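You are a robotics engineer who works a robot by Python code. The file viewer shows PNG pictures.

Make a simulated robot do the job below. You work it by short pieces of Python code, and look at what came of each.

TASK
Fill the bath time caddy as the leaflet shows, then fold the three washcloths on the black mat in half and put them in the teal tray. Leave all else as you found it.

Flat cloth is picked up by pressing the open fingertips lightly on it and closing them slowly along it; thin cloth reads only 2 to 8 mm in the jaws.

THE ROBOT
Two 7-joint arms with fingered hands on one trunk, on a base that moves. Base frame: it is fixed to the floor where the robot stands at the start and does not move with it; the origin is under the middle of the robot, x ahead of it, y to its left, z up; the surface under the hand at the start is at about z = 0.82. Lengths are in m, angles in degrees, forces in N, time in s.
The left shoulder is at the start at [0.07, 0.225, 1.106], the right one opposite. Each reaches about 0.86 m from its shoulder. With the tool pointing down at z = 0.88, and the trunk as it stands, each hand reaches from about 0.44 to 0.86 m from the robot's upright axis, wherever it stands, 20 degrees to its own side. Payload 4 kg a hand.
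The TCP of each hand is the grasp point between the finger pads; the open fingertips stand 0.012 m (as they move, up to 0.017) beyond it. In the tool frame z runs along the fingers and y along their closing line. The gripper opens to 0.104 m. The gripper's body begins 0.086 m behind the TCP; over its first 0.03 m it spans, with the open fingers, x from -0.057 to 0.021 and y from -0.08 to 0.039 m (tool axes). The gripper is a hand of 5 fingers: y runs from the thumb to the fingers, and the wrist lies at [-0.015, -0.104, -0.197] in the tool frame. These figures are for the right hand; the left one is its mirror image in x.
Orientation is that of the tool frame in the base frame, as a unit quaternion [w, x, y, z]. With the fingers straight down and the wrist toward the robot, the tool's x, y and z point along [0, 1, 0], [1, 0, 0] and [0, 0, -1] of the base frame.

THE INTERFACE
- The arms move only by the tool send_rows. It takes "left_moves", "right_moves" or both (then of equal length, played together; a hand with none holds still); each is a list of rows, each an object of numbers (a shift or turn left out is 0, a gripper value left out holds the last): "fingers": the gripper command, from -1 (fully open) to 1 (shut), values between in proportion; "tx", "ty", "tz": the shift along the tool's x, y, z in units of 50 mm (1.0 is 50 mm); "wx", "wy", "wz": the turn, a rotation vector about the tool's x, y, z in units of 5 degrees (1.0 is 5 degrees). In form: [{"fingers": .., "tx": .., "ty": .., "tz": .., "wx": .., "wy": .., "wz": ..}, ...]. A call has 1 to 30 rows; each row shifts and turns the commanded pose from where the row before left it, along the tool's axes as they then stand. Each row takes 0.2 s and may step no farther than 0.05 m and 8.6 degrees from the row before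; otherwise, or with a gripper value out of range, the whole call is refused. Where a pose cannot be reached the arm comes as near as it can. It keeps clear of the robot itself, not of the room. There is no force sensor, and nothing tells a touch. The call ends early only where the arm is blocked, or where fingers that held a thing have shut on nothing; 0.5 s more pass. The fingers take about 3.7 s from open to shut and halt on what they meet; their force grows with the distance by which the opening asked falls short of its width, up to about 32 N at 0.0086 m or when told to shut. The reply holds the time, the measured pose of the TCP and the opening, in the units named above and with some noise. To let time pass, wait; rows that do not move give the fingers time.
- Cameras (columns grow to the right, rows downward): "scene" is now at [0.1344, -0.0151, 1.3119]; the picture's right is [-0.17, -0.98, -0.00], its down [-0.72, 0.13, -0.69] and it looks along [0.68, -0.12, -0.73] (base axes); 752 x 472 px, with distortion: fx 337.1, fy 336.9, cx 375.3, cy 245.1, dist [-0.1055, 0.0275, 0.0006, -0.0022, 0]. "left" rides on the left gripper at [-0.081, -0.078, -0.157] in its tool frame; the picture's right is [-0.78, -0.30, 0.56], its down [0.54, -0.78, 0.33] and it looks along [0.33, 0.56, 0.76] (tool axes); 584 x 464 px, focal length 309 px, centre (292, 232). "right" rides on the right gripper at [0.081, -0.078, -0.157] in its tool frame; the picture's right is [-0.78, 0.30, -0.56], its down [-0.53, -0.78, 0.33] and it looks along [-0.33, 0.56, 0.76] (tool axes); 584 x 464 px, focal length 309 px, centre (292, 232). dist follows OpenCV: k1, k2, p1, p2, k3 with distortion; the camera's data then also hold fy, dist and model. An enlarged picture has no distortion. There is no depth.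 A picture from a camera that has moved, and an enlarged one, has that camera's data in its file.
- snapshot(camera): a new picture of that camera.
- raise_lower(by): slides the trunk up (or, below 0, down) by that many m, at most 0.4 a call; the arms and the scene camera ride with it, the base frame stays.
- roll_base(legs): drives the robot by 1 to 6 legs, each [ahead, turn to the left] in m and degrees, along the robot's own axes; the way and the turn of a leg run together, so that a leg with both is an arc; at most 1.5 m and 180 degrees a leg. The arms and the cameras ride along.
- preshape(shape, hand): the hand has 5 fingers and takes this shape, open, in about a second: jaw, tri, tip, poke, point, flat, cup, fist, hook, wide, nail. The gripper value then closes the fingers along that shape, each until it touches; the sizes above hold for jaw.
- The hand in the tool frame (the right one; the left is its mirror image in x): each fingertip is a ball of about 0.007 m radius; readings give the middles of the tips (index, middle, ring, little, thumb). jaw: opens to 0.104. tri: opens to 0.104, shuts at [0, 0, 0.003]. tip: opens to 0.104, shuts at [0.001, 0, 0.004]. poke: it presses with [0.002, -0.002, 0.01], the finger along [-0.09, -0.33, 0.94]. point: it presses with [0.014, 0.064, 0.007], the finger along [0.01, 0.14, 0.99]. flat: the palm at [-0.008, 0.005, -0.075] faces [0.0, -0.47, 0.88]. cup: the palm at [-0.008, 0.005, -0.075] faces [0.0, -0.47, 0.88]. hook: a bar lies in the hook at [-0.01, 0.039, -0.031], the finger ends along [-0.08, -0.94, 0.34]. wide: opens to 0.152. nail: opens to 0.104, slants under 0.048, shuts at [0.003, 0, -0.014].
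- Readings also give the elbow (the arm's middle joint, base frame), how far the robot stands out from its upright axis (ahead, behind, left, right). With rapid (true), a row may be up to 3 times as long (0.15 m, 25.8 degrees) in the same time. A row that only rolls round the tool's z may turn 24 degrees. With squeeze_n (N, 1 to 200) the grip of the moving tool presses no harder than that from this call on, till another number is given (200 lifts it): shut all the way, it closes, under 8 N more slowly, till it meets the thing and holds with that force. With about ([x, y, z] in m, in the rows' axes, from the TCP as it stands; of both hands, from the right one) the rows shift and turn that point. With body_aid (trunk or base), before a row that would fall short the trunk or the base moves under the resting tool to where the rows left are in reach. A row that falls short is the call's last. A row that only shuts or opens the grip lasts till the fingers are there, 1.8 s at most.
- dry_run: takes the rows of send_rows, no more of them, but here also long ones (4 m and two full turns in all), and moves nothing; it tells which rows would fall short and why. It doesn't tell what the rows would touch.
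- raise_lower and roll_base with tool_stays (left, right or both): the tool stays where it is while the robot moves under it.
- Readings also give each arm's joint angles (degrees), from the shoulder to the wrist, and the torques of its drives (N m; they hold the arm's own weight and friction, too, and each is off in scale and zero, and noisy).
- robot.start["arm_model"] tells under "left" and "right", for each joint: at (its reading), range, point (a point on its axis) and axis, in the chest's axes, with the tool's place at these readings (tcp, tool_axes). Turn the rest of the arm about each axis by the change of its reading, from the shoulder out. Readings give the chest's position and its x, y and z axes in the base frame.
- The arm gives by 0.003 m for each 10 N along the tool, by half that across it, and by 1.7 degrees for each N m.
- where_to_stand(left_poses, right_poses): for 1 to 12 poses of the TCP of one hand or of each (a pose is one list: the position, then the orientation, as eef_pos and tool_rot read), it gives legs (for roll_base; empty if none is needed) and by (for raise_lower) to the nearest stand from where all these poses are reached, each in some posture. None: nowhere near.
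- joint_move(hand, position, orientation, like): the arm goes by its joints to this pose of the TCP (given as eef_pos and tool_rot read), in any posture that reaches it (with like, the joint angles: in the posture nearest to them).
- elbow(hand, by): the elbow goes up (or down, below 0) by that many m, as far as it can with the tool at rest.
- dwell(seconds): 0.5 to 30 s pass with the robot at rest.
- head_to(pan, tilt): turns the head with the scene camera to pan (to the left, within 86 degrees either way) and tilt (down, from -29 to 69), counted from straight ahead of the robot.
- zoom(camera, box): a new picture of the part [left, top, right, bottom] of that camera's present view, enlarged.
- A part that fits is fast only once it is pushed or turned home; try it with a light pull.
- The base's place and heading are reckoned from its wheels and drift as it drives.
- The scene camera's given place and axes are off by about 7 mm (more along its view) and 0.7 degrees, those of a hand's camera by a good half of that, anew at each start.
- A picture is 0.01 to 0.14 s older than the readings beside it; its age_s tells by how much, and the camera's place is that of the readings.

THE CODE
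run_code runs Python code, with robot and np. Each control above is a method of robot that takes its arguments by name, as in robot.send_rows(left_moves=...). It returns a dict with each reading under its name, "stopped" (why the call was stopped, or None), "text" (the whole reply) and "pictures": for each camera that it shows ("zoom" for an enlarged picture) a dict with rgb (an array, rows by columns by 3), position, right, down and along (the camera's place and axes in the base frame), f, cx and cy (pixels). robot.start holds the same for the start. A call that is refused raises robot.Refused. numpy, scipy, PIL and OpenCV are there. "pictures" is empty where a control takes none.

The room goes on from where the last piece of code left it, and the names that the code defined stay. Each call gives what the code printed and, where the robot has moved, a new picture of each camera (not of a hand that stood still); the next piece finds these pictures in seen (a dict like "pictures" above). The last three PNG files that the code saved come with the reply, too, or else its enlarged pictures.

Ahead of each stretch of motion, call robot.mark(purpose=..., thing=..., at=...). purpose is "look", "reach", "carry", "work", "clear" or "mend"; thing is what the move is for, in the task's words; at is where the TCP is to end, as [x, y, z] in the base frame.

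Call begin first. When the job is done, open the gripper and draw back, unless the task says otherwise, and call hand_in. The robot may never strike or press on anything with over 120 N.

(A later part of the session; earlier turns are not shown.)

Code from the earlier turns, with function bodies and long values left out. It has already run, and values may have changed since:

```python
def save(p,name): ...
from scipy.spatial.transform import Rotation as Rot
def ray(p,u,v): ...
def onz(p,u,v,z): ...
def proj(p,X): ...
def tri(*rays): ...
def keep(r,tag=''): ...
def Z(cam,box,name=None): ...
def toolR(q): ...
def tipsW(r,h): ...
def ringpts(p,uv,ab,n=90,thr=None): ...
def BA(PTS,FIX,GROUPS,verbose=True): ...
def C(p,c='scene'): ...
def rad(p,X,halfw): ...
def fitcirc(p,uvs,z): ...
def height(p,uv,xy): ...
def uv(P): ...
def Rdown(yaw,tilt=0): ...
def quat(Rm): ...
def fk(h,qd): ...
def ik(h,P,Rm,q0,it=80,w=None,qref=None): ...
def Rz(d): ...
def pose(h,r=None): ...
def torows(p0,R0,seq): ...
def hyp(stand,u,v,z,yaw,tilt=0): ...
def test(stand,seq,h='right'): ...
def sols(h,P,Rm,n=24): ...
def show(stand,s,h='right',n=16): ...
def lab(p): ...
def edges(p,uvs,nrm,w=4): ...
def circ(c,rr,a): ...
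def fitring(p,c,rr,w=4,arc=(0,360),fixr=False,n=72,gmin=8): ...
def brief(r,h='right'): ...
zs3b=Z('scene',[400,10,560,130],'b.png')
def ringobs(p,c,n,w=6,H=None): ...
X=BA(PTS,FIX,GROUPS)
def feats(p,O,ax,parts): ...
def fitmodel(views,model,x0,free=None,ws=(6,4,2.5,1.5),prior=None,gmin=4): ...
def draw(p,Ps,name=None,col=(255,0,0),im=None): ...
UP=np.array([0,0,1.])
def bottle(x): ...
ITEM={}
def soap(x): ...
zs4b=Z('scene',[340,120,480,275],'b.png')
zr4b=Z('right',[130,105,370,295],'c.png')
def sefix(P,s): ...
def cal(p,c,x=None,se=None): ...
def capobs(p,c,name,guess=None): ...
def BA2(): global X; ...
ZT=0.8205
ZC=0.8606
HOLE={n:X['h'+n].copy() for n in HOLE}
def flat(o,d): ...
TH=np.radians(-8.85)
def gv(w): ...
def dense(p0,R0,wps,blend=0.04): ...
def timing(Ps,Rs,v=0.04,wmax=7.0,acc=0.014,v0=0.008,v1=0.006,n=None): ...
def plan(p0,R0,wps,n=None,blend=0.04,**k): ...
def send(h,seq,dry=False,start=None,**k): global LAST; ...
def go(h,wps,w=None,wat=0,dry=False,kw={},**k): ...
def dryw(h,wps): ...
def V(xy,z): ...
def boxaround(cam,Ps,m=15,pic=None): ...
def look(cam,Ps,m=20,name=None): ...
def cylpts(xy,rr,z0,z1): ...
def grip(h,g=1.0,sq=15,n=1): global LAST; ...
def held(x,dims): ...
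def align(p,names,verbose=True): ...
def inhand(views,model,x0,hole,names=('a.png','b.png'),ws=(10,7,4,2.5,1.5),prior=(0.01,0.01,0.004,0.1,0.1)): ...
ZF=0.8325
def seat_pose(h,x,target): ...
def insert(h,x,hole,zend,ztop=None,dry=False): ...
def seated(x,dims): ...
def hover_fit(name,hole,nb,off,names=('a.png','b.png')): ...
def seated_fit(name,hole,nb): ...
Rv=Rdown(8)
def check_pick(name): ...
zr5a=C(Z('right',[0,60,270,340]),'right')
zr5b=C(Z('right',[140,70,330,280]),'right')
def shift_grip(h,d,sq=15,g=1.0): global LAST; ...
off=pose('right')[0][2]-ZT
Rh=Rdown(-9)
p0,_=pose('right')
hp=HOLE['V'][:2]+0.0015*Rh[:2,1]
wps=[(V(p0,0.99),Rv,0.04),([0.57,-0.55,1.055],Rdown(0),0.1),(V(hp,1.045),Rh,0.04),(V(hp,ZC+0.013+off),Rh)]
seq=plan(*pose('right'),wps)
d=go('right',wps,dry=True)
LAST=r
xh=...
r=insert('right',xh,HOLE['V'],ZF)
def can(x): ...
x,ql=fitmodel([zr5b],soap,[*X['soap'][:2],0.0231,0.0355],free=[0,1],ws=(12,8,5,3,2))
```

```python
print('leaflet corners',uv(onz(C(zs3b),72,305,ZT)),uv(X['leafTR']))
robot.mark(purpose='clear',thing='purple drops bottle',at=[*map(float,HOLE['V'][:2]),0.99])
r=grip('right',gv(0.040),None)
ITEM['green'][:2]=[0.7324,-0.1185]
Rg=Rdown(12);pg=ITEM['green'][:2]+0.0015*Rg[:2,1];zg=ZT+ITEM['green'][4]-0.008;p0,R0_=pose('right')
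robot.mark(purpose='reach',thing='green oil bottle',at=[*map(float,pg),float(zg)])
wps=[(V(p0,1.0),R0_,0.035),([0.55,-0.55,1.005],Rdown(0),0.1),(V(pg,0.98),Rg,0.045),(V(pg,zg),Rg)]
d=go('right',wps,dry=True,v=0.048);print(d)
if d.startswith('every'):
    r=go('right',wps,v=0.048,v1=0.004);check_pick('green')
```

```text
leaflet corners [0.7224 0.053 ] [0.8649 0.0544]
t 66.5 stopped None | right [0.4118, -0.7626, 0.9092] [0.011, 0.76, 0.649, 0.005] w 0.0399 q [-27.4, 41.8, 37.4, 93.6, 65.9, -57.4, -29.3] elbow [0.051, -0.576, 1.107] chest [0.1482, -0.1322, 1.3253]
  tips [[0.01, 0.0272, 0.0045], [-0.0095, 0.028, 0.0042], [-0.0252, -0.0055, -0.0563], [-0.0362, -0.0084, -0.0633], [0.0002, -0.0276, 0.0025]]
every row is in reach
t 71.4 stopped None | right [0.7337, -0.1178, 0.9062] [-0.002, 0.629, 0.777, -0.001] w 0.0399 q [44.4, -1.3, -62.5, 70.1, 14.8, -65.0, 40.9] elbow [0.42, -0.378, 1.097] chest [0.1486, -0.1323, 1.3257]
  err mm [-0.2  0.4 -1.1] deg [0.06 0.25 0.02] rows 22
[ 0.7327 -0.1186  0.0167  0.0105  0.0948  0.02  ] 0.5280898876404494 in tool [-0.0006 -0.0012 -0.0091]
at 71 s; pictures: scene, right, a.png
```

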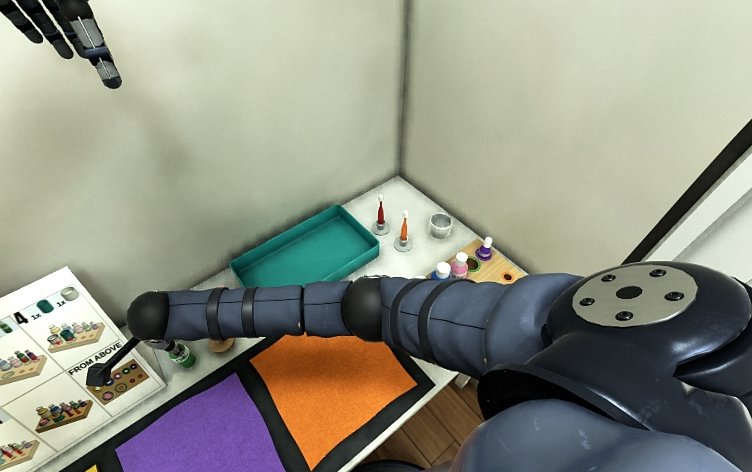

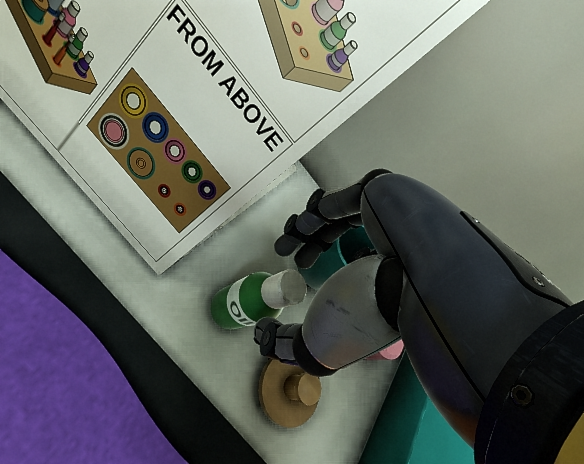

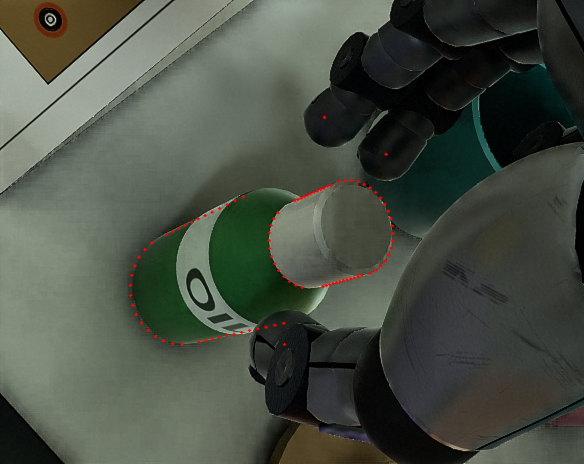

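```python
zl=Z('right',[0,0,250,250],'c.png')
r=grip('right',1,12);off=pose('right')[0][2]-ZT
robot.mark(purpose='carry',thing='green oil bottle',at=[*map(float,HOLE['G'][:2]),float(ZF+off)])
Rh=Rdown(-9);p0,_=pose('right');hp=HOLE['G'][:2]+0.002*Rh[:2,1]
wps=[(V(p0,1.0),Rg,0.04),([0.58,-0.55,1.065],Rdown(0),0.1),(V(hp,1.06),Rh,0.035),(V(hp,ZC+0.013+off),Rh)]
d=go('right',wps,dry=True,v=0.045);print(d)
if d.startswith('every') and LAST['right_grip_width']<0.018:
    r=go('right',wps,v=0.045);print(r['right_fingertips'])
    xh,va=hover_fit('green','G','GVR',off)
```

```text
t 73.3 stopped None | right [0.7338, -0.1178, 0.9064] [-0.001, 0.63, 0.777, 0.0] w 0.0097 q [44.4, -1.3, -62.4, 70.1, 14.8, -65.0, 40.8] elbow [0.42, -0.378, 1.097] chest [0.1481, -0.1319, 1.3258]
  tips [[0.0099, 0.0113, 0.0034], [-0.0093, 0.0109, 0.005], [-0.0257, -0.0067, -0.06], [-0.0357, -0.0061, -0.066], [-0.0008, -0.0168, 0.0036]]
every row is in reach
t 78.6 stopped None | right [0.4202, -0.7168, 0.9613] [0.001, 0.76, 0.649, -0.003] w 0.0112 q [29.5, 104.4, -75.5, 107.8, 61.4, -7.6, 32.1] elbow [0.104, -0.681, 1.384] chest [0.1477, -0.132, 1.3265]
  err mm [ 0.4 -1.   1.8] deg [-0.31  0.19 -0.01] rows 23
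[[0.0096, 0.0103, 0.0043], [-0.0087, 0.0117, 0.0034], [-0.0242, -0.0045, -0.0654], [-0.0377, -0.0047, -0.0717], [-0.0008, -0.0168, 0.0036]]
numpy/_core/fromnumeric.py:3860: RuntimeWarning: Mean of empty slice.
  return _methods._mean(a, axis=axis, dtype=dtype,
numpy/_core/_methods.py:144: RuntimeWarning: invalid value encountered in scalar divide
  ret = ret.dtype.type(ret / rcount)
  ring offs [('G', [0.3, 0.2], 0.7), ('V', [0.4, 0.1], 0.51)]
  ring offs [('G', [0.4, -0.5], 0.41), ('V', [0.4, -0.6], 0.43), ('R', [0.3, -0.5], 1.0)]
foot [ 0.4191 -0.7168  0.8757] off hole mm [ 1.2 -1.2 15.1] lean deg [-0.62  0.17] q 0.57
at 79 s; pictures: scene, right, c.png, a.png, b.png
```

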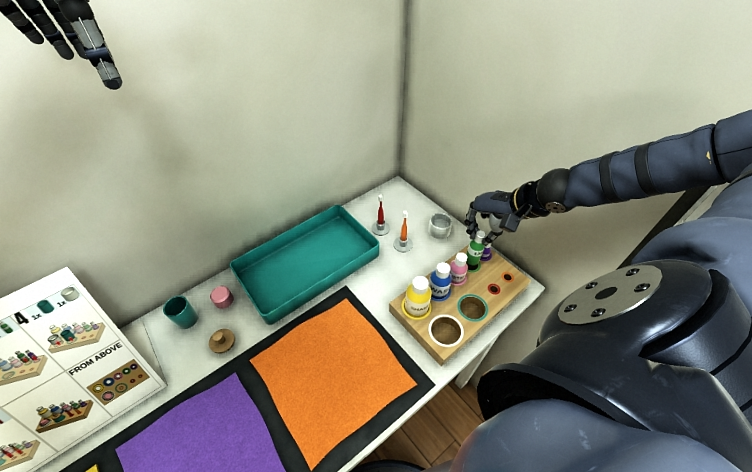

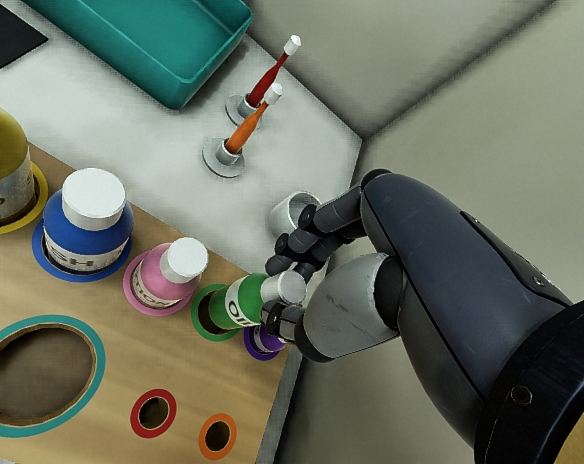

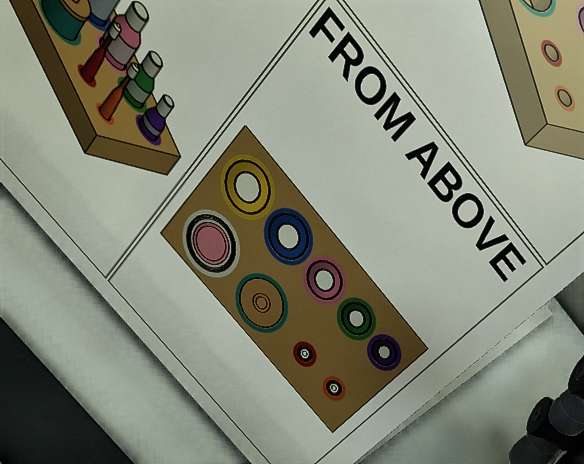

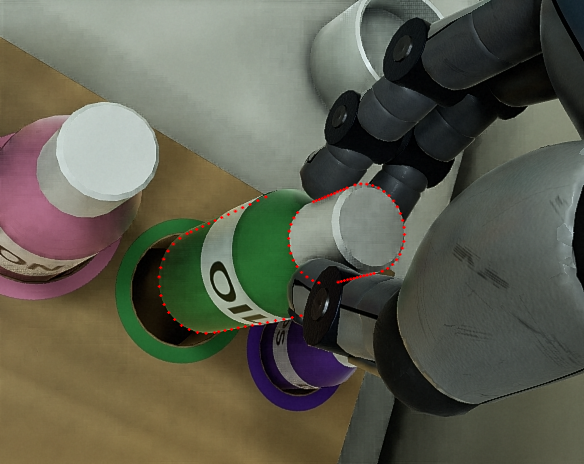

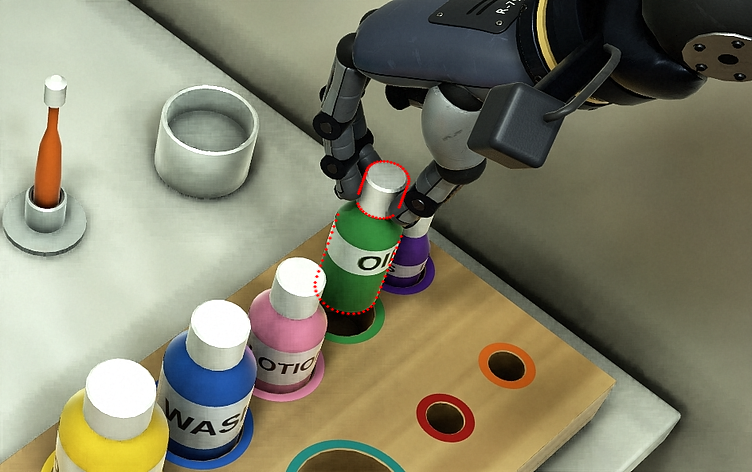

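```python
import warnings;warnings.filterwarnings('ignore')
print(insert('right',xh,HOLE['G'],ZF,dry=True))
r=insert('right',xh,HOLE['G'],ZF)
xs=seated_fit('green','G','GVR')
```

```text
every row is in reach
t 80.7 stopped None | right [0.4205, -0.7158, 0.9182] [-0.004, 0.76, 0.649, -0.002] w 0.0112 q [39.0, 98.4, -87.5, 103.1, 47.5, -6.8, 43.0] elbow [0.113, -0.688, 1.349] chest [0.1481, -0.1319, 1.3265]
  err mm [0.6 0.  0.1] deg [ 0.34 -0.33 -0.  ] rows 7
  ring offs [('G', [-0.0, 0.6], 0.68), ('V', [0.1, 0.5], 0.38)]
  ring offs [('G', [0.1, -0.5], 0.4), ('V', [0.1, -0.6], 0.5), ('R', [-0.1, -0.5], 1.0)]
foot [ 0.4164 -0.7112  0.8323] off hole mm [-1.5  4.3 -0.2] lean deg [ 1.5  -3.13] q 0.65
at 81 s; pictures: scene, right, a.png, b.png
```

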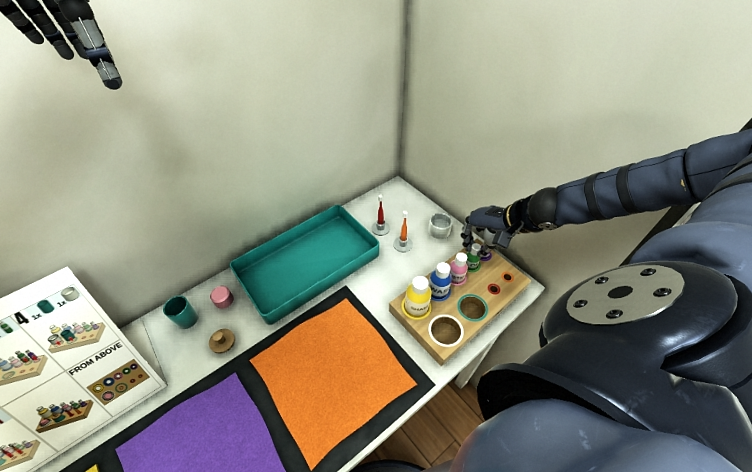

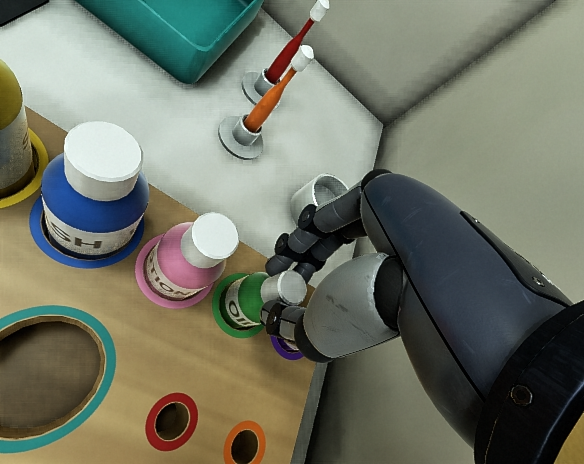

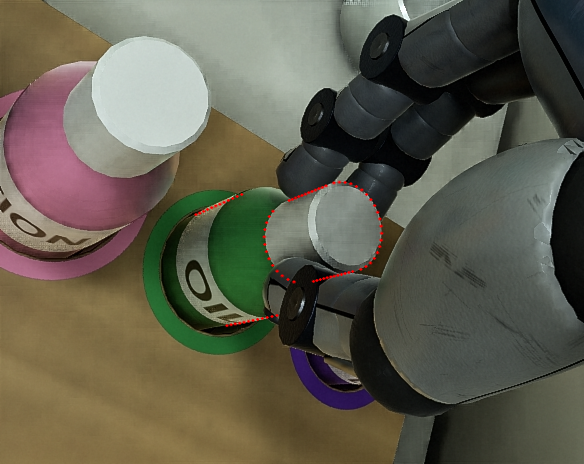

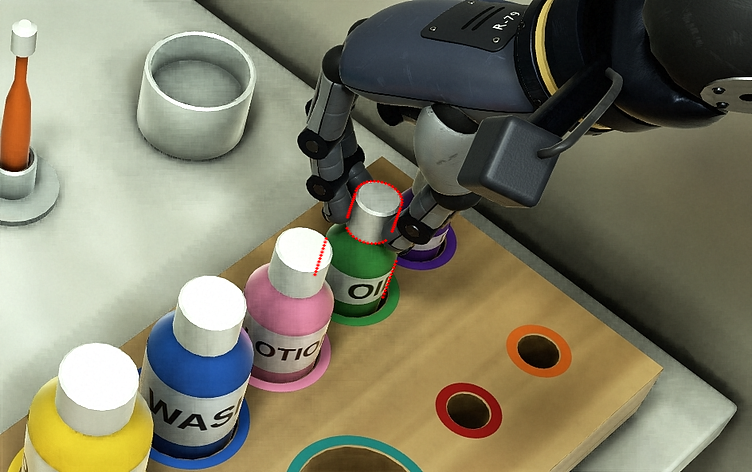

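```python
robot.mark(purpose='clear',thing='green oil bottle',at=[*map(float,HOLE['G'][:2]),0.98])
r=grip('right',gv(0.042),None)
ps=look('scene',cylpts([0.556,-0.784],0.045,ZT,0.88))
def can2(x): return np.array([x[0],x[1],ZT]),UP,[('cyl',x[2],0.004,x[3]-0.003),('arc',x[2],0.001,-60,60),('arc',x[2],x[3],90,270),('arc',x[4],x[3],0,355)]
vs=[ps,C(zr4b,'right'),C(zs4b)]
x,ql=fitmodel(vs,can2,[0.5555,-0.7835,0.030,0.0425,0.027],ws=(4,3,2));print(x,ql);ITEM['dish']=x
for z0 in (0.835,0.84,0.845): print(fitmodel([ps],lambda y:(V(x,y[0]),UP,[('arc',x[4],0,140,220)]),[z0],ws=(6,4,2),gmin=1))
draw(ps,[feats(ps,*can2(x))[0]],'a.png');draw(vs[1],[feats(vs[1],*can2(x))[0]],'b.png')
def xy(u,v): return np.array([u*np.cos(TH)-v*np.sin(TH),u*np.sin(TH)+v*np.cos(TH)])
Rd=Rdown(-12);pd_=x[:2]+0.002*Rd[:2,1];zd=ZT+x[3]-0.002;p0,R0_=pose('right')
wps=[(V(p0,0.985),R0_,0.03),(V(pd_,0.97),Rd,0.04),(V(pd_,zd),Rd)]
Rw=Rdown(-62);hw=HOLE['W'][:2]+0.002*Rw[:2,1]
wps2=[(V(pd_,0.995),Rd,0.04),(V(xy(0.435,-0.66),0.995),Rdown(-30),0.04),(V(xy(0.43,-0.54),0.94),Rdown(-55),0.03),(V(hw,0.915),Rw)]
print(dryw('right',wps+wps2+[(V(hw,0.872),Rw)]))
```

```text
t 82.3 stopped None | right [0.4208, -0.716, 0.9173] [-0.004, 0.76, 0.649, -0.002] w 0.041 q [39.3, 98.2, -87.8, 103.0, 47.2, -6.8, 43.3] elbow [0.113, -0.688, 1.348] chest [0.1482, -0.1322, 1.3265]
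  tips [[0.0087, 0.0282, 0.0045], [-0.0088, 0.0283, 0.0041], [-0.0243, -0.0069, -0.0564], [-0.0375, -0.0075, -0.0629], [0.0004, -0.0297, 0.0033]]
[ 0.5554 -0.7839  0.03    0.0425  0.027 ] 0.8333333333333334
(array([0.8375]), 0.5)
(array([0.843]), 1.0)
(array([0.843]), 1.0)
every row is in reach
at 82 s; pictures: scene, right, a.png, b.png
```

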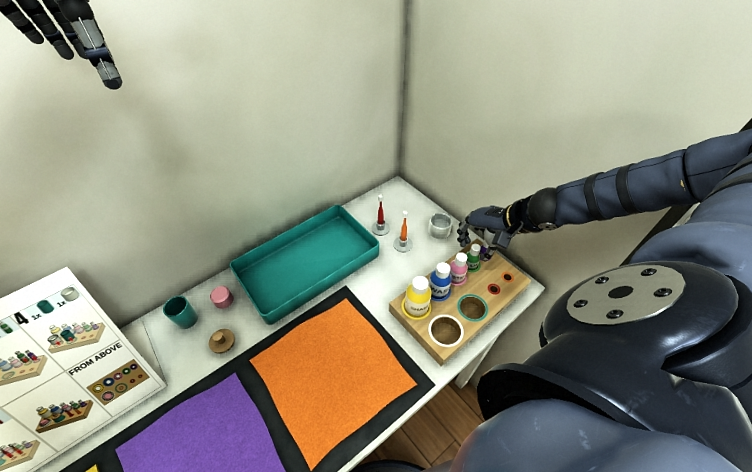

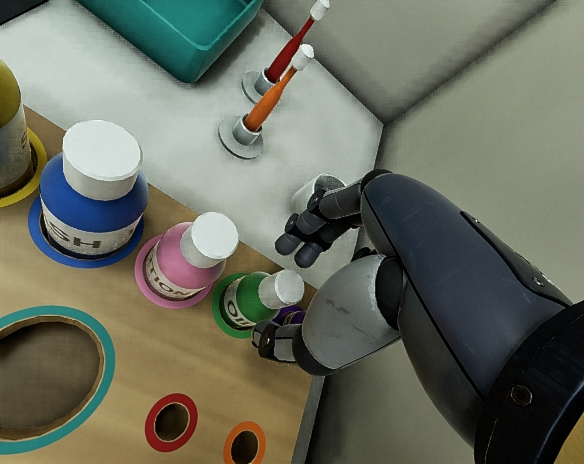

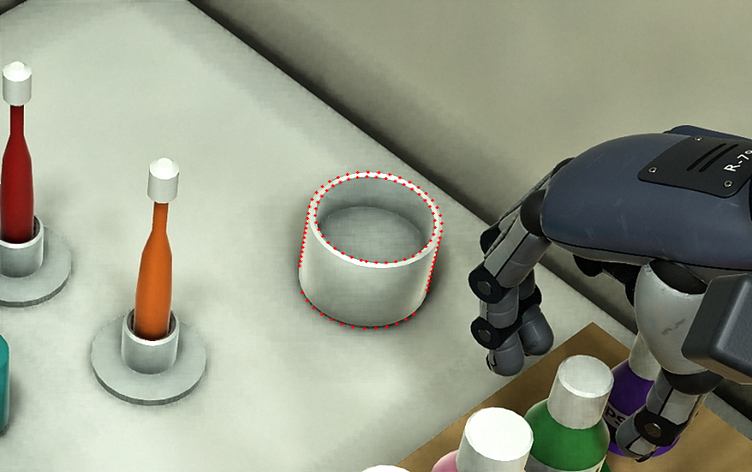

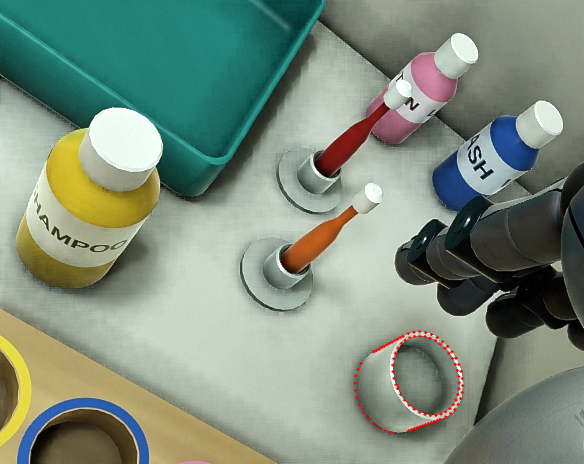

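```python
robot.mark(purpose='reach',thing='white soap dish',at=[*map(float,pd_),float(zd)])
r=go('right',wps,w=0.082,wat=1,v1=0.004);print(r['right_fingertips'])
pr=look('right',cylpts(ITEM['dish'],0.05,ZT,0.88))
x,ql=fitmodel([pr],can2,ITEM['dish'],free=[0,1],ws=(9,6,4,2));draw(pr,[feats(pr,*can2(x))[0],tipsW(r,'right')],'a.png')
print(x,ql,'in tool',pose('right')[1].T@(V(x,ZT+x[3])-pose('right')[0]))
ps=look('scene',cylpts(ITEM['dish'],0.06,ZT,0.90),name='b.png')
```

```text
t 85.0 stopped None | right [0.5571, -0.784, 0.8612] [-0.001, 0.776, 0.631, -0.002] w 0.0849 q [24.0, 68.4, -48.3, 65.2, 88.6, -25.6, -13.0] elbow [0.2, -0.673, 1.208] chest [0.1481, -0.1322, 1.3263]
  err mm [-0.3  0.3  0.2] deg [-0.06  0.25  0.23] rows 11
[[0.0079, 0.0489, 0.0039], [-0.0095, 0.0486, 0.005], [-0.0247, -0.0068, -0.0552], [-0.0368, -0.008, -0.0623], [0.0001, -0.0494, 0.0034]]
[ 0.5554 -0.7846  0.03    0.0425  0.027 ] 0.6753246753246753 in tool [-0.0009 -0.0015 -0.0018]
at 85 s; pictures: scene, right, a.png, b.png
```

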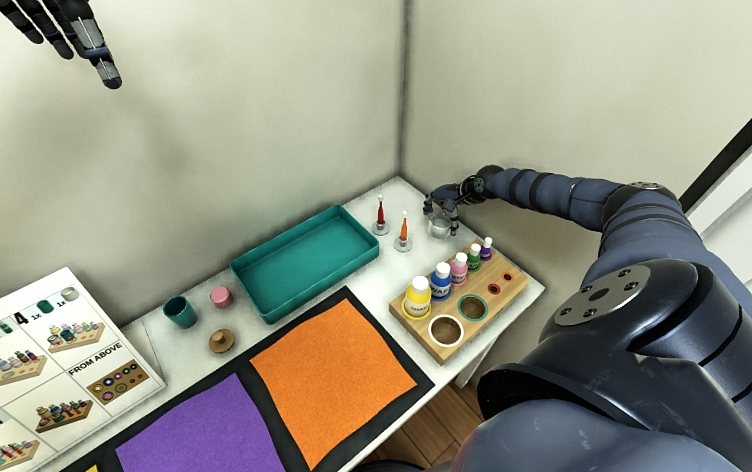

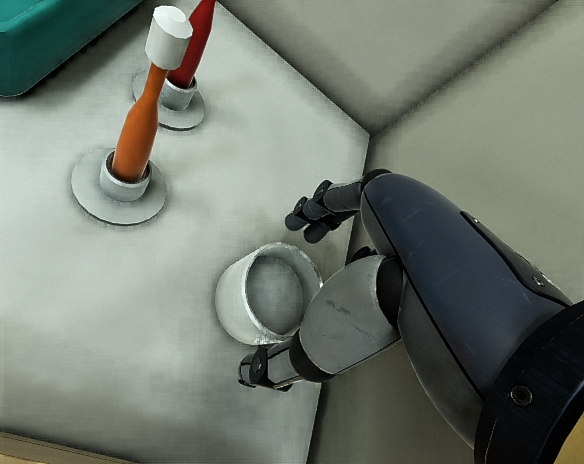

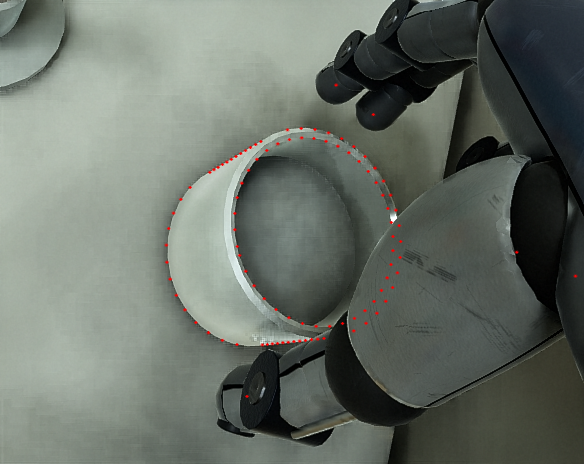

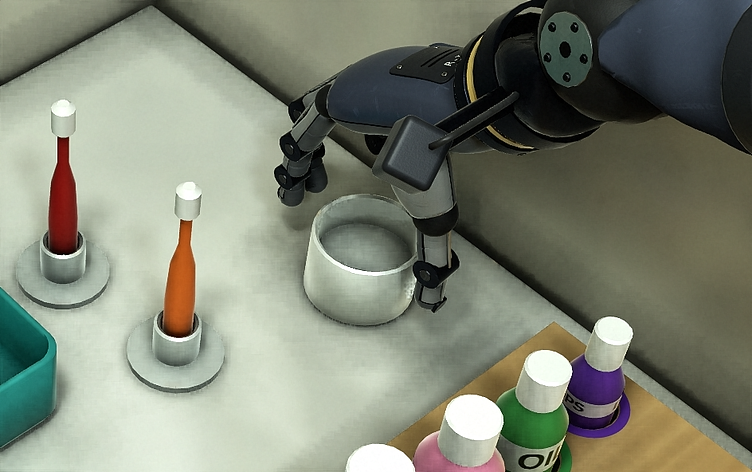

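```python
zr6=C(Z('right',[50,0,290,235],'c.png'),'right');zs6=look('scene',np.vstack([cylpts([0.681,-0.681],0.03,ZT,0.95),cylpts([0.599,-0.678],0.03,ZT,0.95)]),m=5,name='b.png')
r=grip('right',1,12);off=pose('right')[0][2]-ZT
pr=look('right',cylpts(ITEM['dish'],0.05,ZT,0.88));draw(pr,[feats(pr,*can2(ITEM['dish']))[0],tipsW(r,'right')],'a.png');
```

```text
t 87.3 stopped None | right [0.5572, -0.7843, 0.8606] [-0.001, 0.776, 0.631, -0.002] w 0.0507 q [24.0, 68.3, -48.3, 65.2, 88.6, -25.5, -13.0] elbow [0.2, -0.673, 1.208] chest [0.1484, -0.1324, 1.3262]
  tips [[0.0088, 0.0301, 0.0036], [-0.0096, 0.0301, 0.0042], [-0.0249, -0.0073, -0.0606], [-0.0366, -0.0077, -0.0659], [0.0008, -0.0371, 0.0034]]
at 87 s; pictures: scene, right, c.png, b.png, a.png
```

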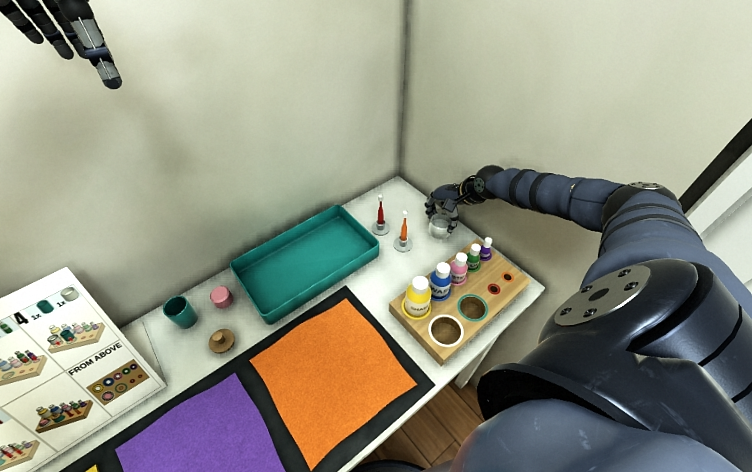

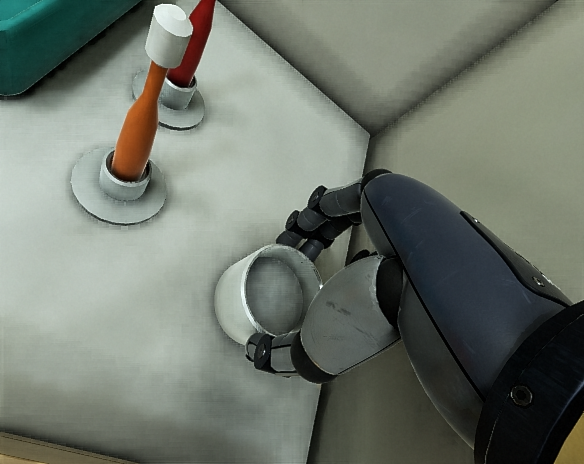

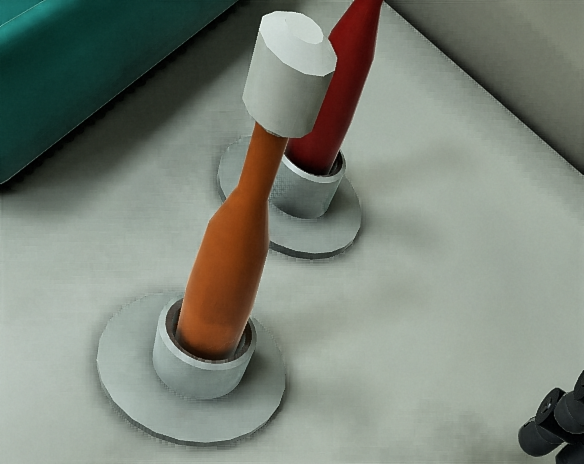

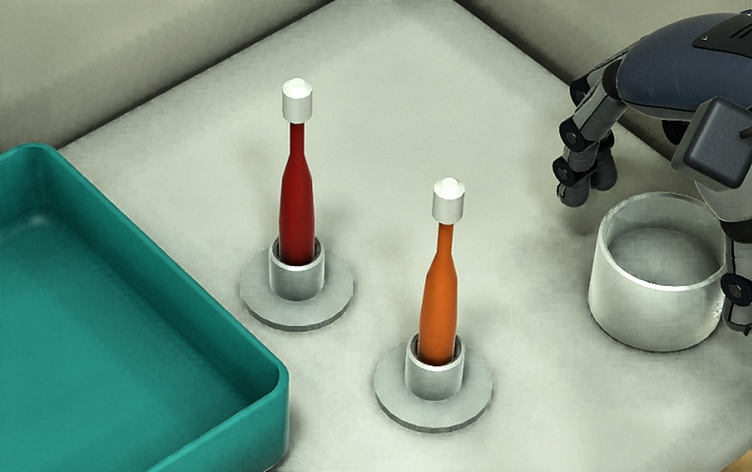

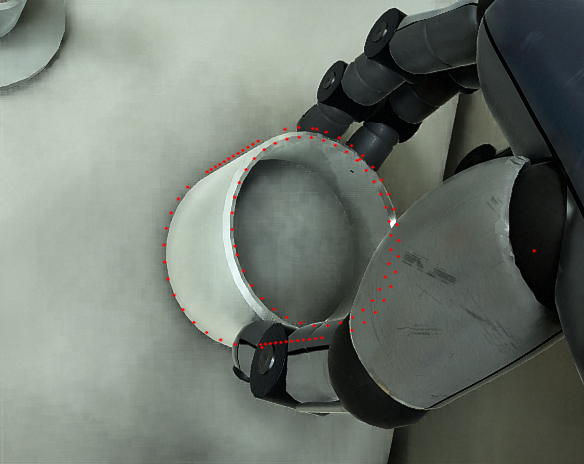

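```python
hw=HOLE['W'][:2]+0.003*Rw[:2,1];p0,_=pose('right')
robot.mark(purpose='carry',thing='white soap dish',at=[*map(float,hw),float(ZF+off)])
wps2=[(V(p0,0.998),Rd,0.04),(V(xy(0.43,-0.66),0.998),Rdown(-30),0.04),(V(xy(0.428,-0.53),0.94),Rdown(-56),0.03),(V(hw,ZC+0.013+off),Rw)]
d=go('right',wps2,dry=True);print(d)
def heldcan(x,R_,H,ri=None):
    ax=np.array([x[3],x[4],1.]);ax/=np.linalg.norm(ax)
    parts=[('cyl',R_,0.003,H-0.003),('arc',R_,0.0005,-80,80),('arc',R_,H,90,270)]+([('arc',ri,H,-90,90)] if ri else [])
    return np.array(x[:3]),ax,parts
if d.startswith('every'):
    r=go('right',wps2,v=0.035);print(r['right_fingertips'])
    pr=look('right',cylpts(HOLE['W'],0.05,ZC,0.93));ps=look('scene',cylpts(HOLE['W'],0.06,ZC,0.93))
    va=[align(pr,'WT'),align(ps,'WT')];p0,R0_=pose('right')
    x0=[*(p0[:2]-0.003*R0_[:2,1]),p0[2]-off,0,0]
    xh=inhand(va,lambda x:heldcan(x,0.030,0.0425,0.027),x0,HOLE['W'],ws=(7,4,2.5,1.5))
```

```text
every row is in reach
t 91.6 stopped None | right [0.3646, -0.5335, 0.9132] [0.0, 0.971, 0.24, -0.002] w 0.05 q [62.1, 77.6, -122.7, 139.3, 8.3, -88.1, 139.5] elbow [0.202, -0.691, 1.276] chest [0.1486, -0.1323, 1.3261]
  err mm [ 0.3  1.4 -0.5] deg [-0.06  0.22 -0.23] rows 19
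[[0.0092, 0.029, 0.0036], [-0.0096, 0.0301, 0.0042], [-0.0253, -0.0049, -0.0647], [-0.0363, -0.0056, -0.0702], [0.0006, -0.0375, 0.003]]
  ring offs [('W', [0.7, 0.5], 0.53)]
  ring offs [('W', [0.1, -0.2], 0.53)]
foot [ 0.3628 -0.5307  0.873 ] off hole mm [-0.1  1.5 12.4] lean deg [-0.6   0.34] q 0.78
at 92 s; pictures: scene, right, a.png, b.png
```

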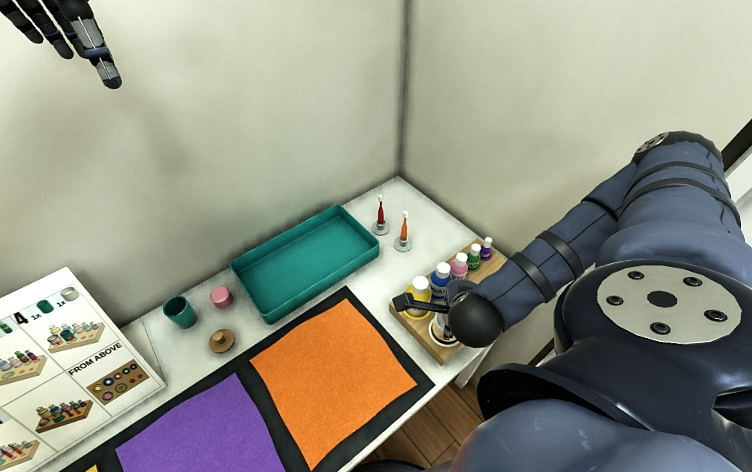

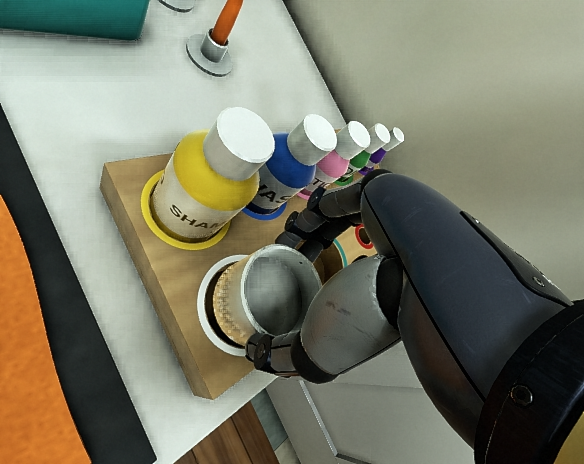

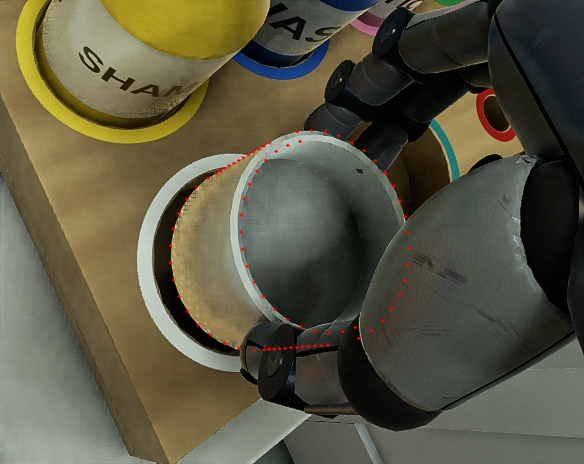

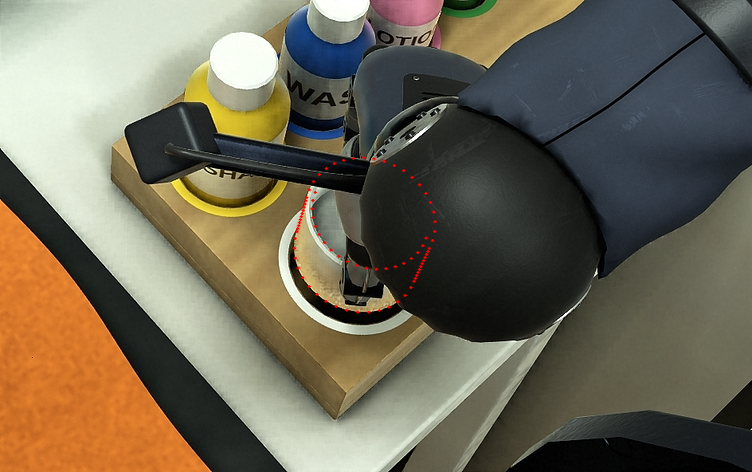

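```python
MOUNT={}
for h in('left','right'):
    p=robot.start['pictures'][h];P0,Rt=pose(h,robot.start);Rc=np.stack([p['right'],p['down'],p['along']],1)
    MOUNT[h]=(Rt.T@(p['position']-P0),Rt.T@Rc)
def settled(h):
    p=robot.snapshot(camera=h)['pictures'][h];Rc=np.stack([p['right'],p['down'],p['along']],1)
    Rt=Rot.from_matrix(Rc@MOUNT[h][1].T).as_matrix();return p['position']-Rt@MOUNT[h][0],Rt
ps_,Rs_=settled('right');print(ps_,pose('right')[0],np.degrees(Rot.from_matrix(Rs_@pose('right')[1].T).as_rotvec()),MOUNT['right'][0])
r=insert('right',xh,HOLE['W'],ZF+0.0005);print(r['right_fingertips'])
pr=look('right',cylpts(HOLE['W'],0.05,ZC,0.89));ps=look('scene',cylpts(HOLE['W'],0.06,ZC,0.89))
va=[align(pr,'WY'),align(ps,'WY')]
def rim(x,R_,H,ri):
    O,ax,_=heldcan(x,R_,H);return O,ax,[('arc',R_,H,60,300),('arc',ri,H,-100,100)]
xs=inhand(va,lambda x:rim(x,0.030,0.0425,0.027),[*HOLE['W'][:2],ZF,0,0],V(HOLE['W'],ZF),ws=(6,4,2))
```

```text
[ 0.3637 -0.5335  0.9134] [ 0.3646 -0.5335  0.9132] [-0.0841  0.0726  0.0379] [ 0.082  -0.078  -0.1576]
t 93.3 stopped None | right [0.365, -0.5362, 0.8733] [-0.004, 0.971, 0.24, -0.005] w 0.05 q [55.1, 73.6, -120.0, 132.3, 6.0, -84.7, 142.3] elbow [0.216, -0.686, 1.255] chest [0.1486, -0.1323, 1.3264]
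  err mm [-0.1 -1.   0.1] deg [ 0.02 -0.16 -0.  ] rows 7
[[0.0092, 0.029, 0.0036], [-0.0096, 0.0301, 0.0042], [-0.0253, -0.0049, -0.0647], [-0.0363, -0.0056, -0.0702], [0.0006, -0.0375, 0.003]]
  ring offs [('W', [0.9, 0.9], 0.47), ('Y', [0.7, 1.1], 0.43)]
  ring offs [('W', [0.0, -0.2], 0.39), ('Y', [-0.5, 0.7], 0.32)]
foot [ 0.3619 -0.5332  0.8314] off hole mm [-1.  -1.  -1.1] lean deg [ 1.87 -0.13] q 0.55
at 93 s; pictures: scene, right, a.png, b.png
```

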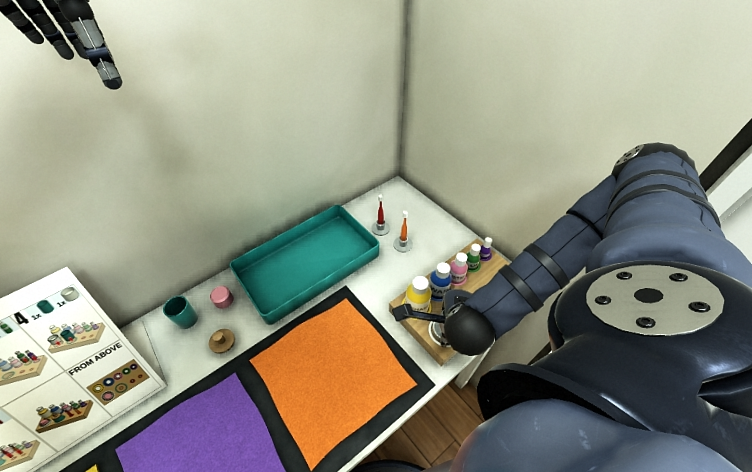

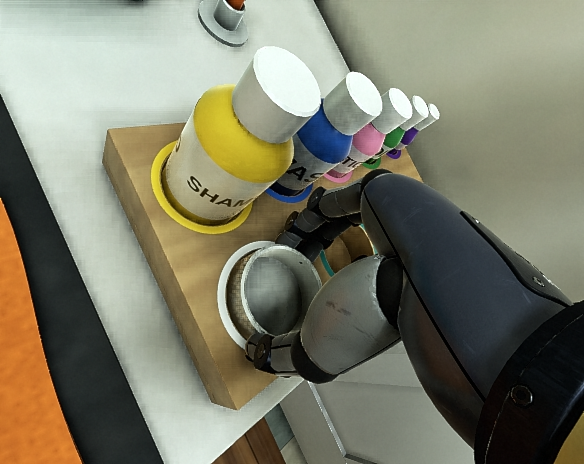

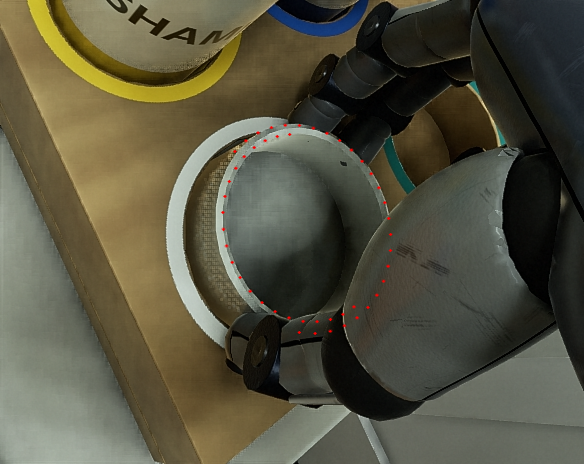

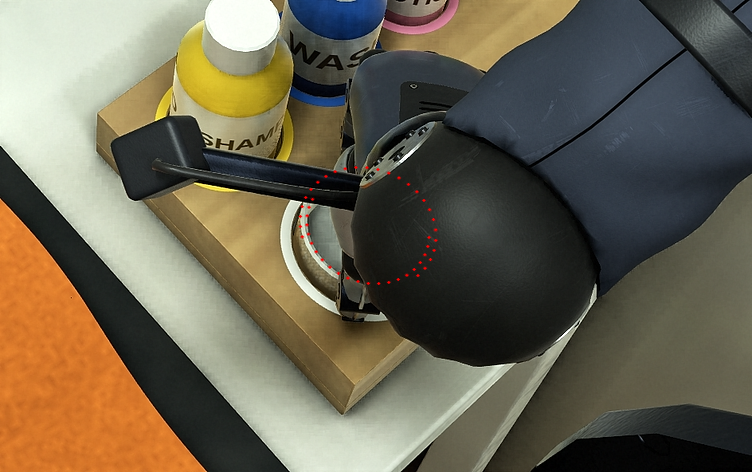

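```python
robot.mark(purpose='clear',thing='white soap dish',at=[*map(float,hw),0.915])
r=grip('right',gv(0.068),None)
x,ql=fitmodel([zr5b],can2,[0.8284,-0.1673,0.027,0.062,0.024],ws=(5,3,2),prior=(0.01,0.01,0.0005,0.001,0.0005));print(x,ql)
draw(zr5b,[feats(zr5b,*can2(x))[0]],'a.png');ITEM['cup']=x
Rc=Rdown(14);pc=x[:2]+0.003*Rc[:2,1];zc=ZT+x[3]-0.0085;p0,R0_=pose('right')
wps=[(V(p0,0.912),R0_,0.02),(V(xy(0.46,-0.38),0.915),Rdown(-55),0.04),(V(xy(0.60,-0.27),0.935),Rdown(-20),0.08),(V(pc,0.94),Rc,0.04),(V(pc,zc),Rc)]
print(go('right',wps,dry=True))
Rt_=Rdown(-66);ht=HOLE['T'][:2]+0.003*Rt_[:2,1]
wps2=[(V(pc,0.96),Rc,0.04),(V(xy(0.62,-0.3),1.0),Rdown(-20),0.1),(V(xy(0.54,-0.56),1.035),Rdown(-45),0.05),(V(xy(0.44,-0.58),1.0),Rdown(-60),0.03),(V(ht,0.93),Rt_),(V(ht,0.885),Rt_)]
print(dryw('right',wps+wps2))
```

```text
t 95.0 stopped None | right [0.3659, -0.5356, 0.8732] [-0.004, 0.971, 0.24, -0.004] w 0.0711 q [55.1, 73.4, -119.9, 132.2, 6.2, -84.8, 142.3] elbow [0.217, -0.686, 1.255] chest [0.1482, -0.1321, 1.3264]
  tips [[0.0088, 0.0416, 0.004], [-0.0085, 0.0412, 0.0044], [-0.0263, -0.0071, -0.0559], [-0.0357, -0.0088, -0.0626], [-0.0008, -0.0428, 0.0027]]
[ 0.8291 -0.1673  0.027   0.0616  0.024 ] 0.8979591836734694
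every row is in reach
every row is in reach
at 95 s; pictures: scene, right, a.png
```

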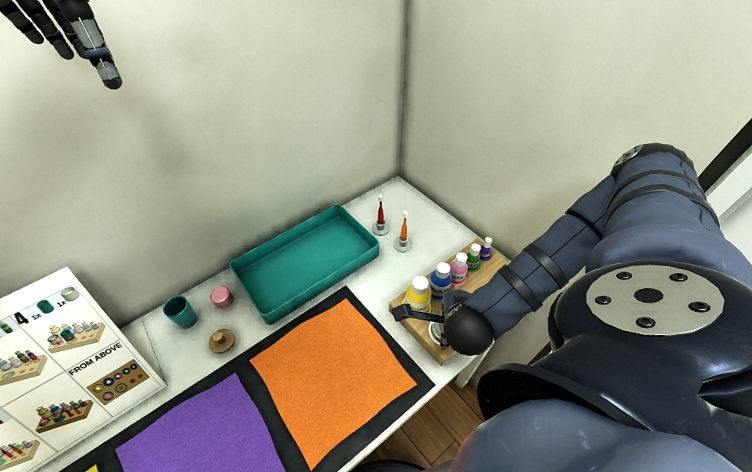

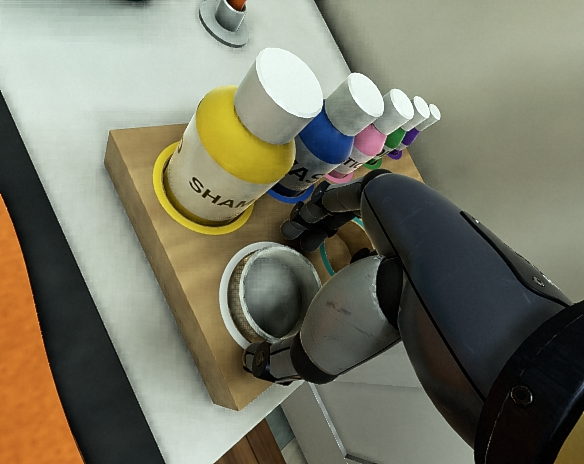

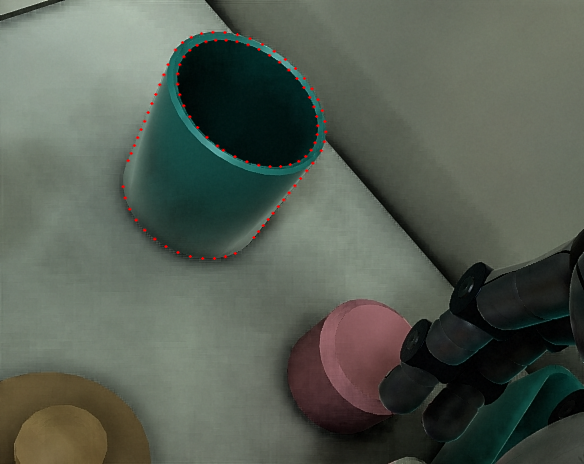

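```python
def toolpt(p,h,u,v,xplane,r=None):
    P0,Rt=pose(h,r);o,d=ray(p,u,v);o=Rt.T@(o-P0);d=Rt.T@d;return o+d*(xplane-o[0])/d[0]
pr=C(Z('right',[220,150,420,400],'a.png'),'right')
def handsph(yt,h='right',shape='tri'):
    S=[]
    for x0,x1 in((0.009,0.013),(-0.009,-0.008)):
        pip=0.030+0.45*(yt-0.012);dip=yt+0.012-0.2*max(0,yt-0.03)
        ch=np.array([[x0,yt,0.003],[x0,dip,-0.02],[(x0+x1)/2,max(pip,dip-0.004),-0.044],[x1,0.028,-0.088]])
        for i,rr in enumerate((0.009,0.012,0.013)):
            for t in np.linspace(0,1,4): S.append([*(ch[i]*(1-t)+ch[i+1]*t),rr])
    ch=np.array([[0,-yt-0.003,0.003],[0,-yt-0.018+0.2*max(0,yt-0.02),-0.022],[0,-0.056,-0.055],[0,-0.052,-0.10]])
    for i,rr in enumerate((0.011,0.013,0.021)):
        for t in np.linspace(0,1,4): S.append([*(ch[i]*(1-t)+ch[i+1]*t),rr])
    for x0 in(-0.027,-0.046):
        for q in([0.028,-0.088],[0.026,-0.066],[0.022,-0.045],[0.008,-0.04],[-0.006,-0.042],[-0.008,-0.058]): S.append([x0,*q,0.012])
    for x0 in(0.008,-0.015,-0.042):
        for t in np.linspace(0,1,5): S.append([x0,0.02-0.075*t,-0.095-0.04*t,0.018])
    S+=[[0.082,-0.078,-0.157,0.032],[-0.015,-0.104,-0.197,0.05],[-0.015,-0.07,-0.15,0.045]]
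    S=np.array(S)
    if h=='left': S[:,0]*=-1
    return S
def botobs(name,c,z0):
    R_,rc,H,hc=ITEM[name][2:6];return [(name,c[:2],R_,z0+H-hc-0.006),(name+'cap',c[:2],rc,z0+H)]
OBS=sum([botobs(n,HOLE[k],ZF) for n,k in(('yellow','Y'),('blue','B'),('pink','P'),('green','G'),('purple','V'))],[])
OBS+=[('dish',HOLE['W'][:2],0.03,0.875),('bR',np.array([0.681,-0.681]),0.009,0.948),('bO',np.array([0.598,-0.678]),0.009,0.948)]
def clear(seq,yt,extra=[],skip=(),obs=None,h='right'):
    S=handsph(yt,h);S=np.vstack([S]+[np.array(e)[None] for e in extra]);best={}
    for k,s in enumerate(seq):
        Wd=s[0]+S[:,:3]@s[1].T
        for n,c,rr,zt in (OBS if obs is None else obs):
            if n in skip: continue
            dr=np.linalg.norm(Wd[:,:2]-c,axis=1)-rr;dz=Wd[:,2]-zt
            d=np.where((dr>0)&(dz>0),np.hypot(dr,dz),np.maximum(dr,dz))-S[:,3]
            if d.min()<best.get(n,(9,))[0]: best[n]=(round(float(d.min()),3),k)
        U=np.array([uv(w) for w in Wd])
        for n,d in(('wallR',U[:,1]+0.775-S[:,3]),('wallB',0.935-U[:,0]-S[:,3])):
            if d.min()<best.get(n,(9,))[0]: best[n]=(round(float(d.min()),3),k)
    return {n:v for n,v in best.items() if v[0]<0.025}
P0,Rt=pose('right');S=handsph(0.0415);draw(pr,[P0+S[:,:3]@Rt.T],'a.png')
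wps=[(V(xy(0.432,-0.468),0.912),R0_,0.02),(V(xy(0.418,-0.39),0.915),Rdown(-62),0.03),(V(xy(0.60,-0.26),0.935),Rdown(-20),0.08),(V(pc,0.94),Rc,0.04),(V(pc,zc),Rc)]
print(clear(plan(*pose('right'),wps,v=0.01),0.043));print(go('right',wps,dry=True))
```

```text
{'yellow': (0.021, 6), 'blue': (0.013, 0), 'bluecap': (0.021, 0), 'dish': (0.004, 0), 'wallB': (0.024, 71)}
every row is in reach
at 95 s; pictures: scene, a.png
```

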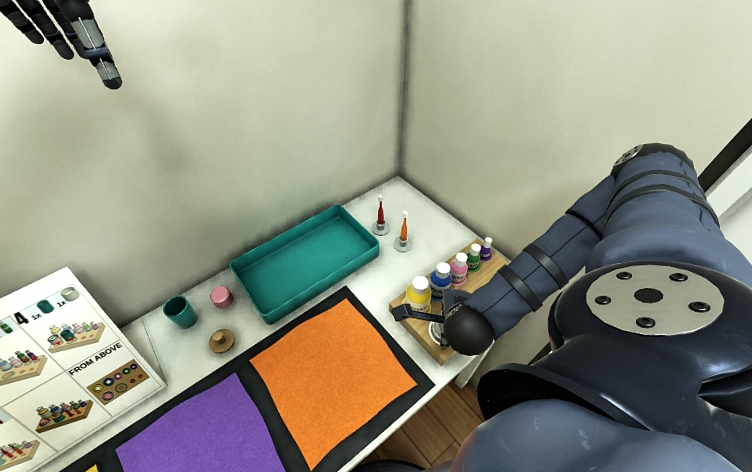

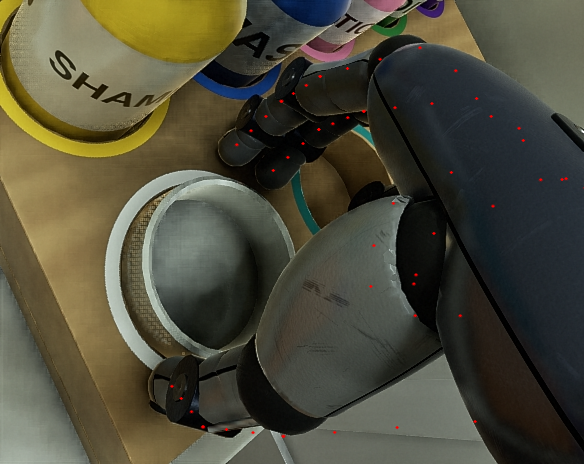

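```python
wps=[(V(p0,0.91),R0_,0.018),(V(xy(0.418,-0.39),0.917),Rdown(-62),0.03),(V(xy(0.60,-0.26),0.935),Rdown(-20),0.08),(V(pc,0.94),Rc,0.04),(V(pc,zc),Rc)]
print(clear(plan(*pose('right'),wps,v=0.01),0.043));d=go('right',wps,dry=True);print(d)
robot.mark(purpose='reach',thing='teal cup',at=[*map(float,pc),float(zc)])
if d.startswith('every'):
    r=go('right',wps,w=0.075,wat=10,v1=0.004);print(r['right_fingertips'])
    pr=look('right',cylpts(ITEM['cup'],0.05,ZT,0.9))
    x,ql=fitmodel([pr],can2,ITEM['cup'],free=[0,1],ws=(7,5,3,2));draw(pr,[feats(pr,*can2(x))[0],tipsW(r,'right')],'a.png')
    print(x,ql,'in tool',pose('right')[1].T@(V(x,ZT+x[3])-pose('right')[0]))
```

```text
{'yellow': (0.015, 6), 'yellowcap': (0.023, 5), 'blue': (0.009, 0), 'bluecap': (0.018, 1), 'dish': (0.002, 0), 'wallB': (0.024, 72)}
every row is in reach
t 99.9 stopped None | right [0.8303, -0.1655, 0.873] [0.0, 0.614, 0.789, -0.001] w 0.0777 q [65.8, -8.3, -97.2, 30.6, 59.5, -34.1, 32.6] elbow [0.483, -0.346, 1.191] chest [0.1484, -0.1317, 1.3259]
  err mm [-1.7  1.  -0.6] deg [-0.09  0.07  0.22] rows 22
[[0.0085, 0.0448, 0.0046], [-0.008, 0.0457, 0.0033], [-0.0261, -0.0074, -0.0546], [-0.0375, -0.009, -0.0616], [0.0, -0.0464, 0.0027]]
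[ 0.8285 -0.1669  0.027   0.0616  0.024 ] 0.8767123287671232 in tool [-0.0009 -0.0021 -0.0091]
at 100 s; pictures: scene, right, a.png
```

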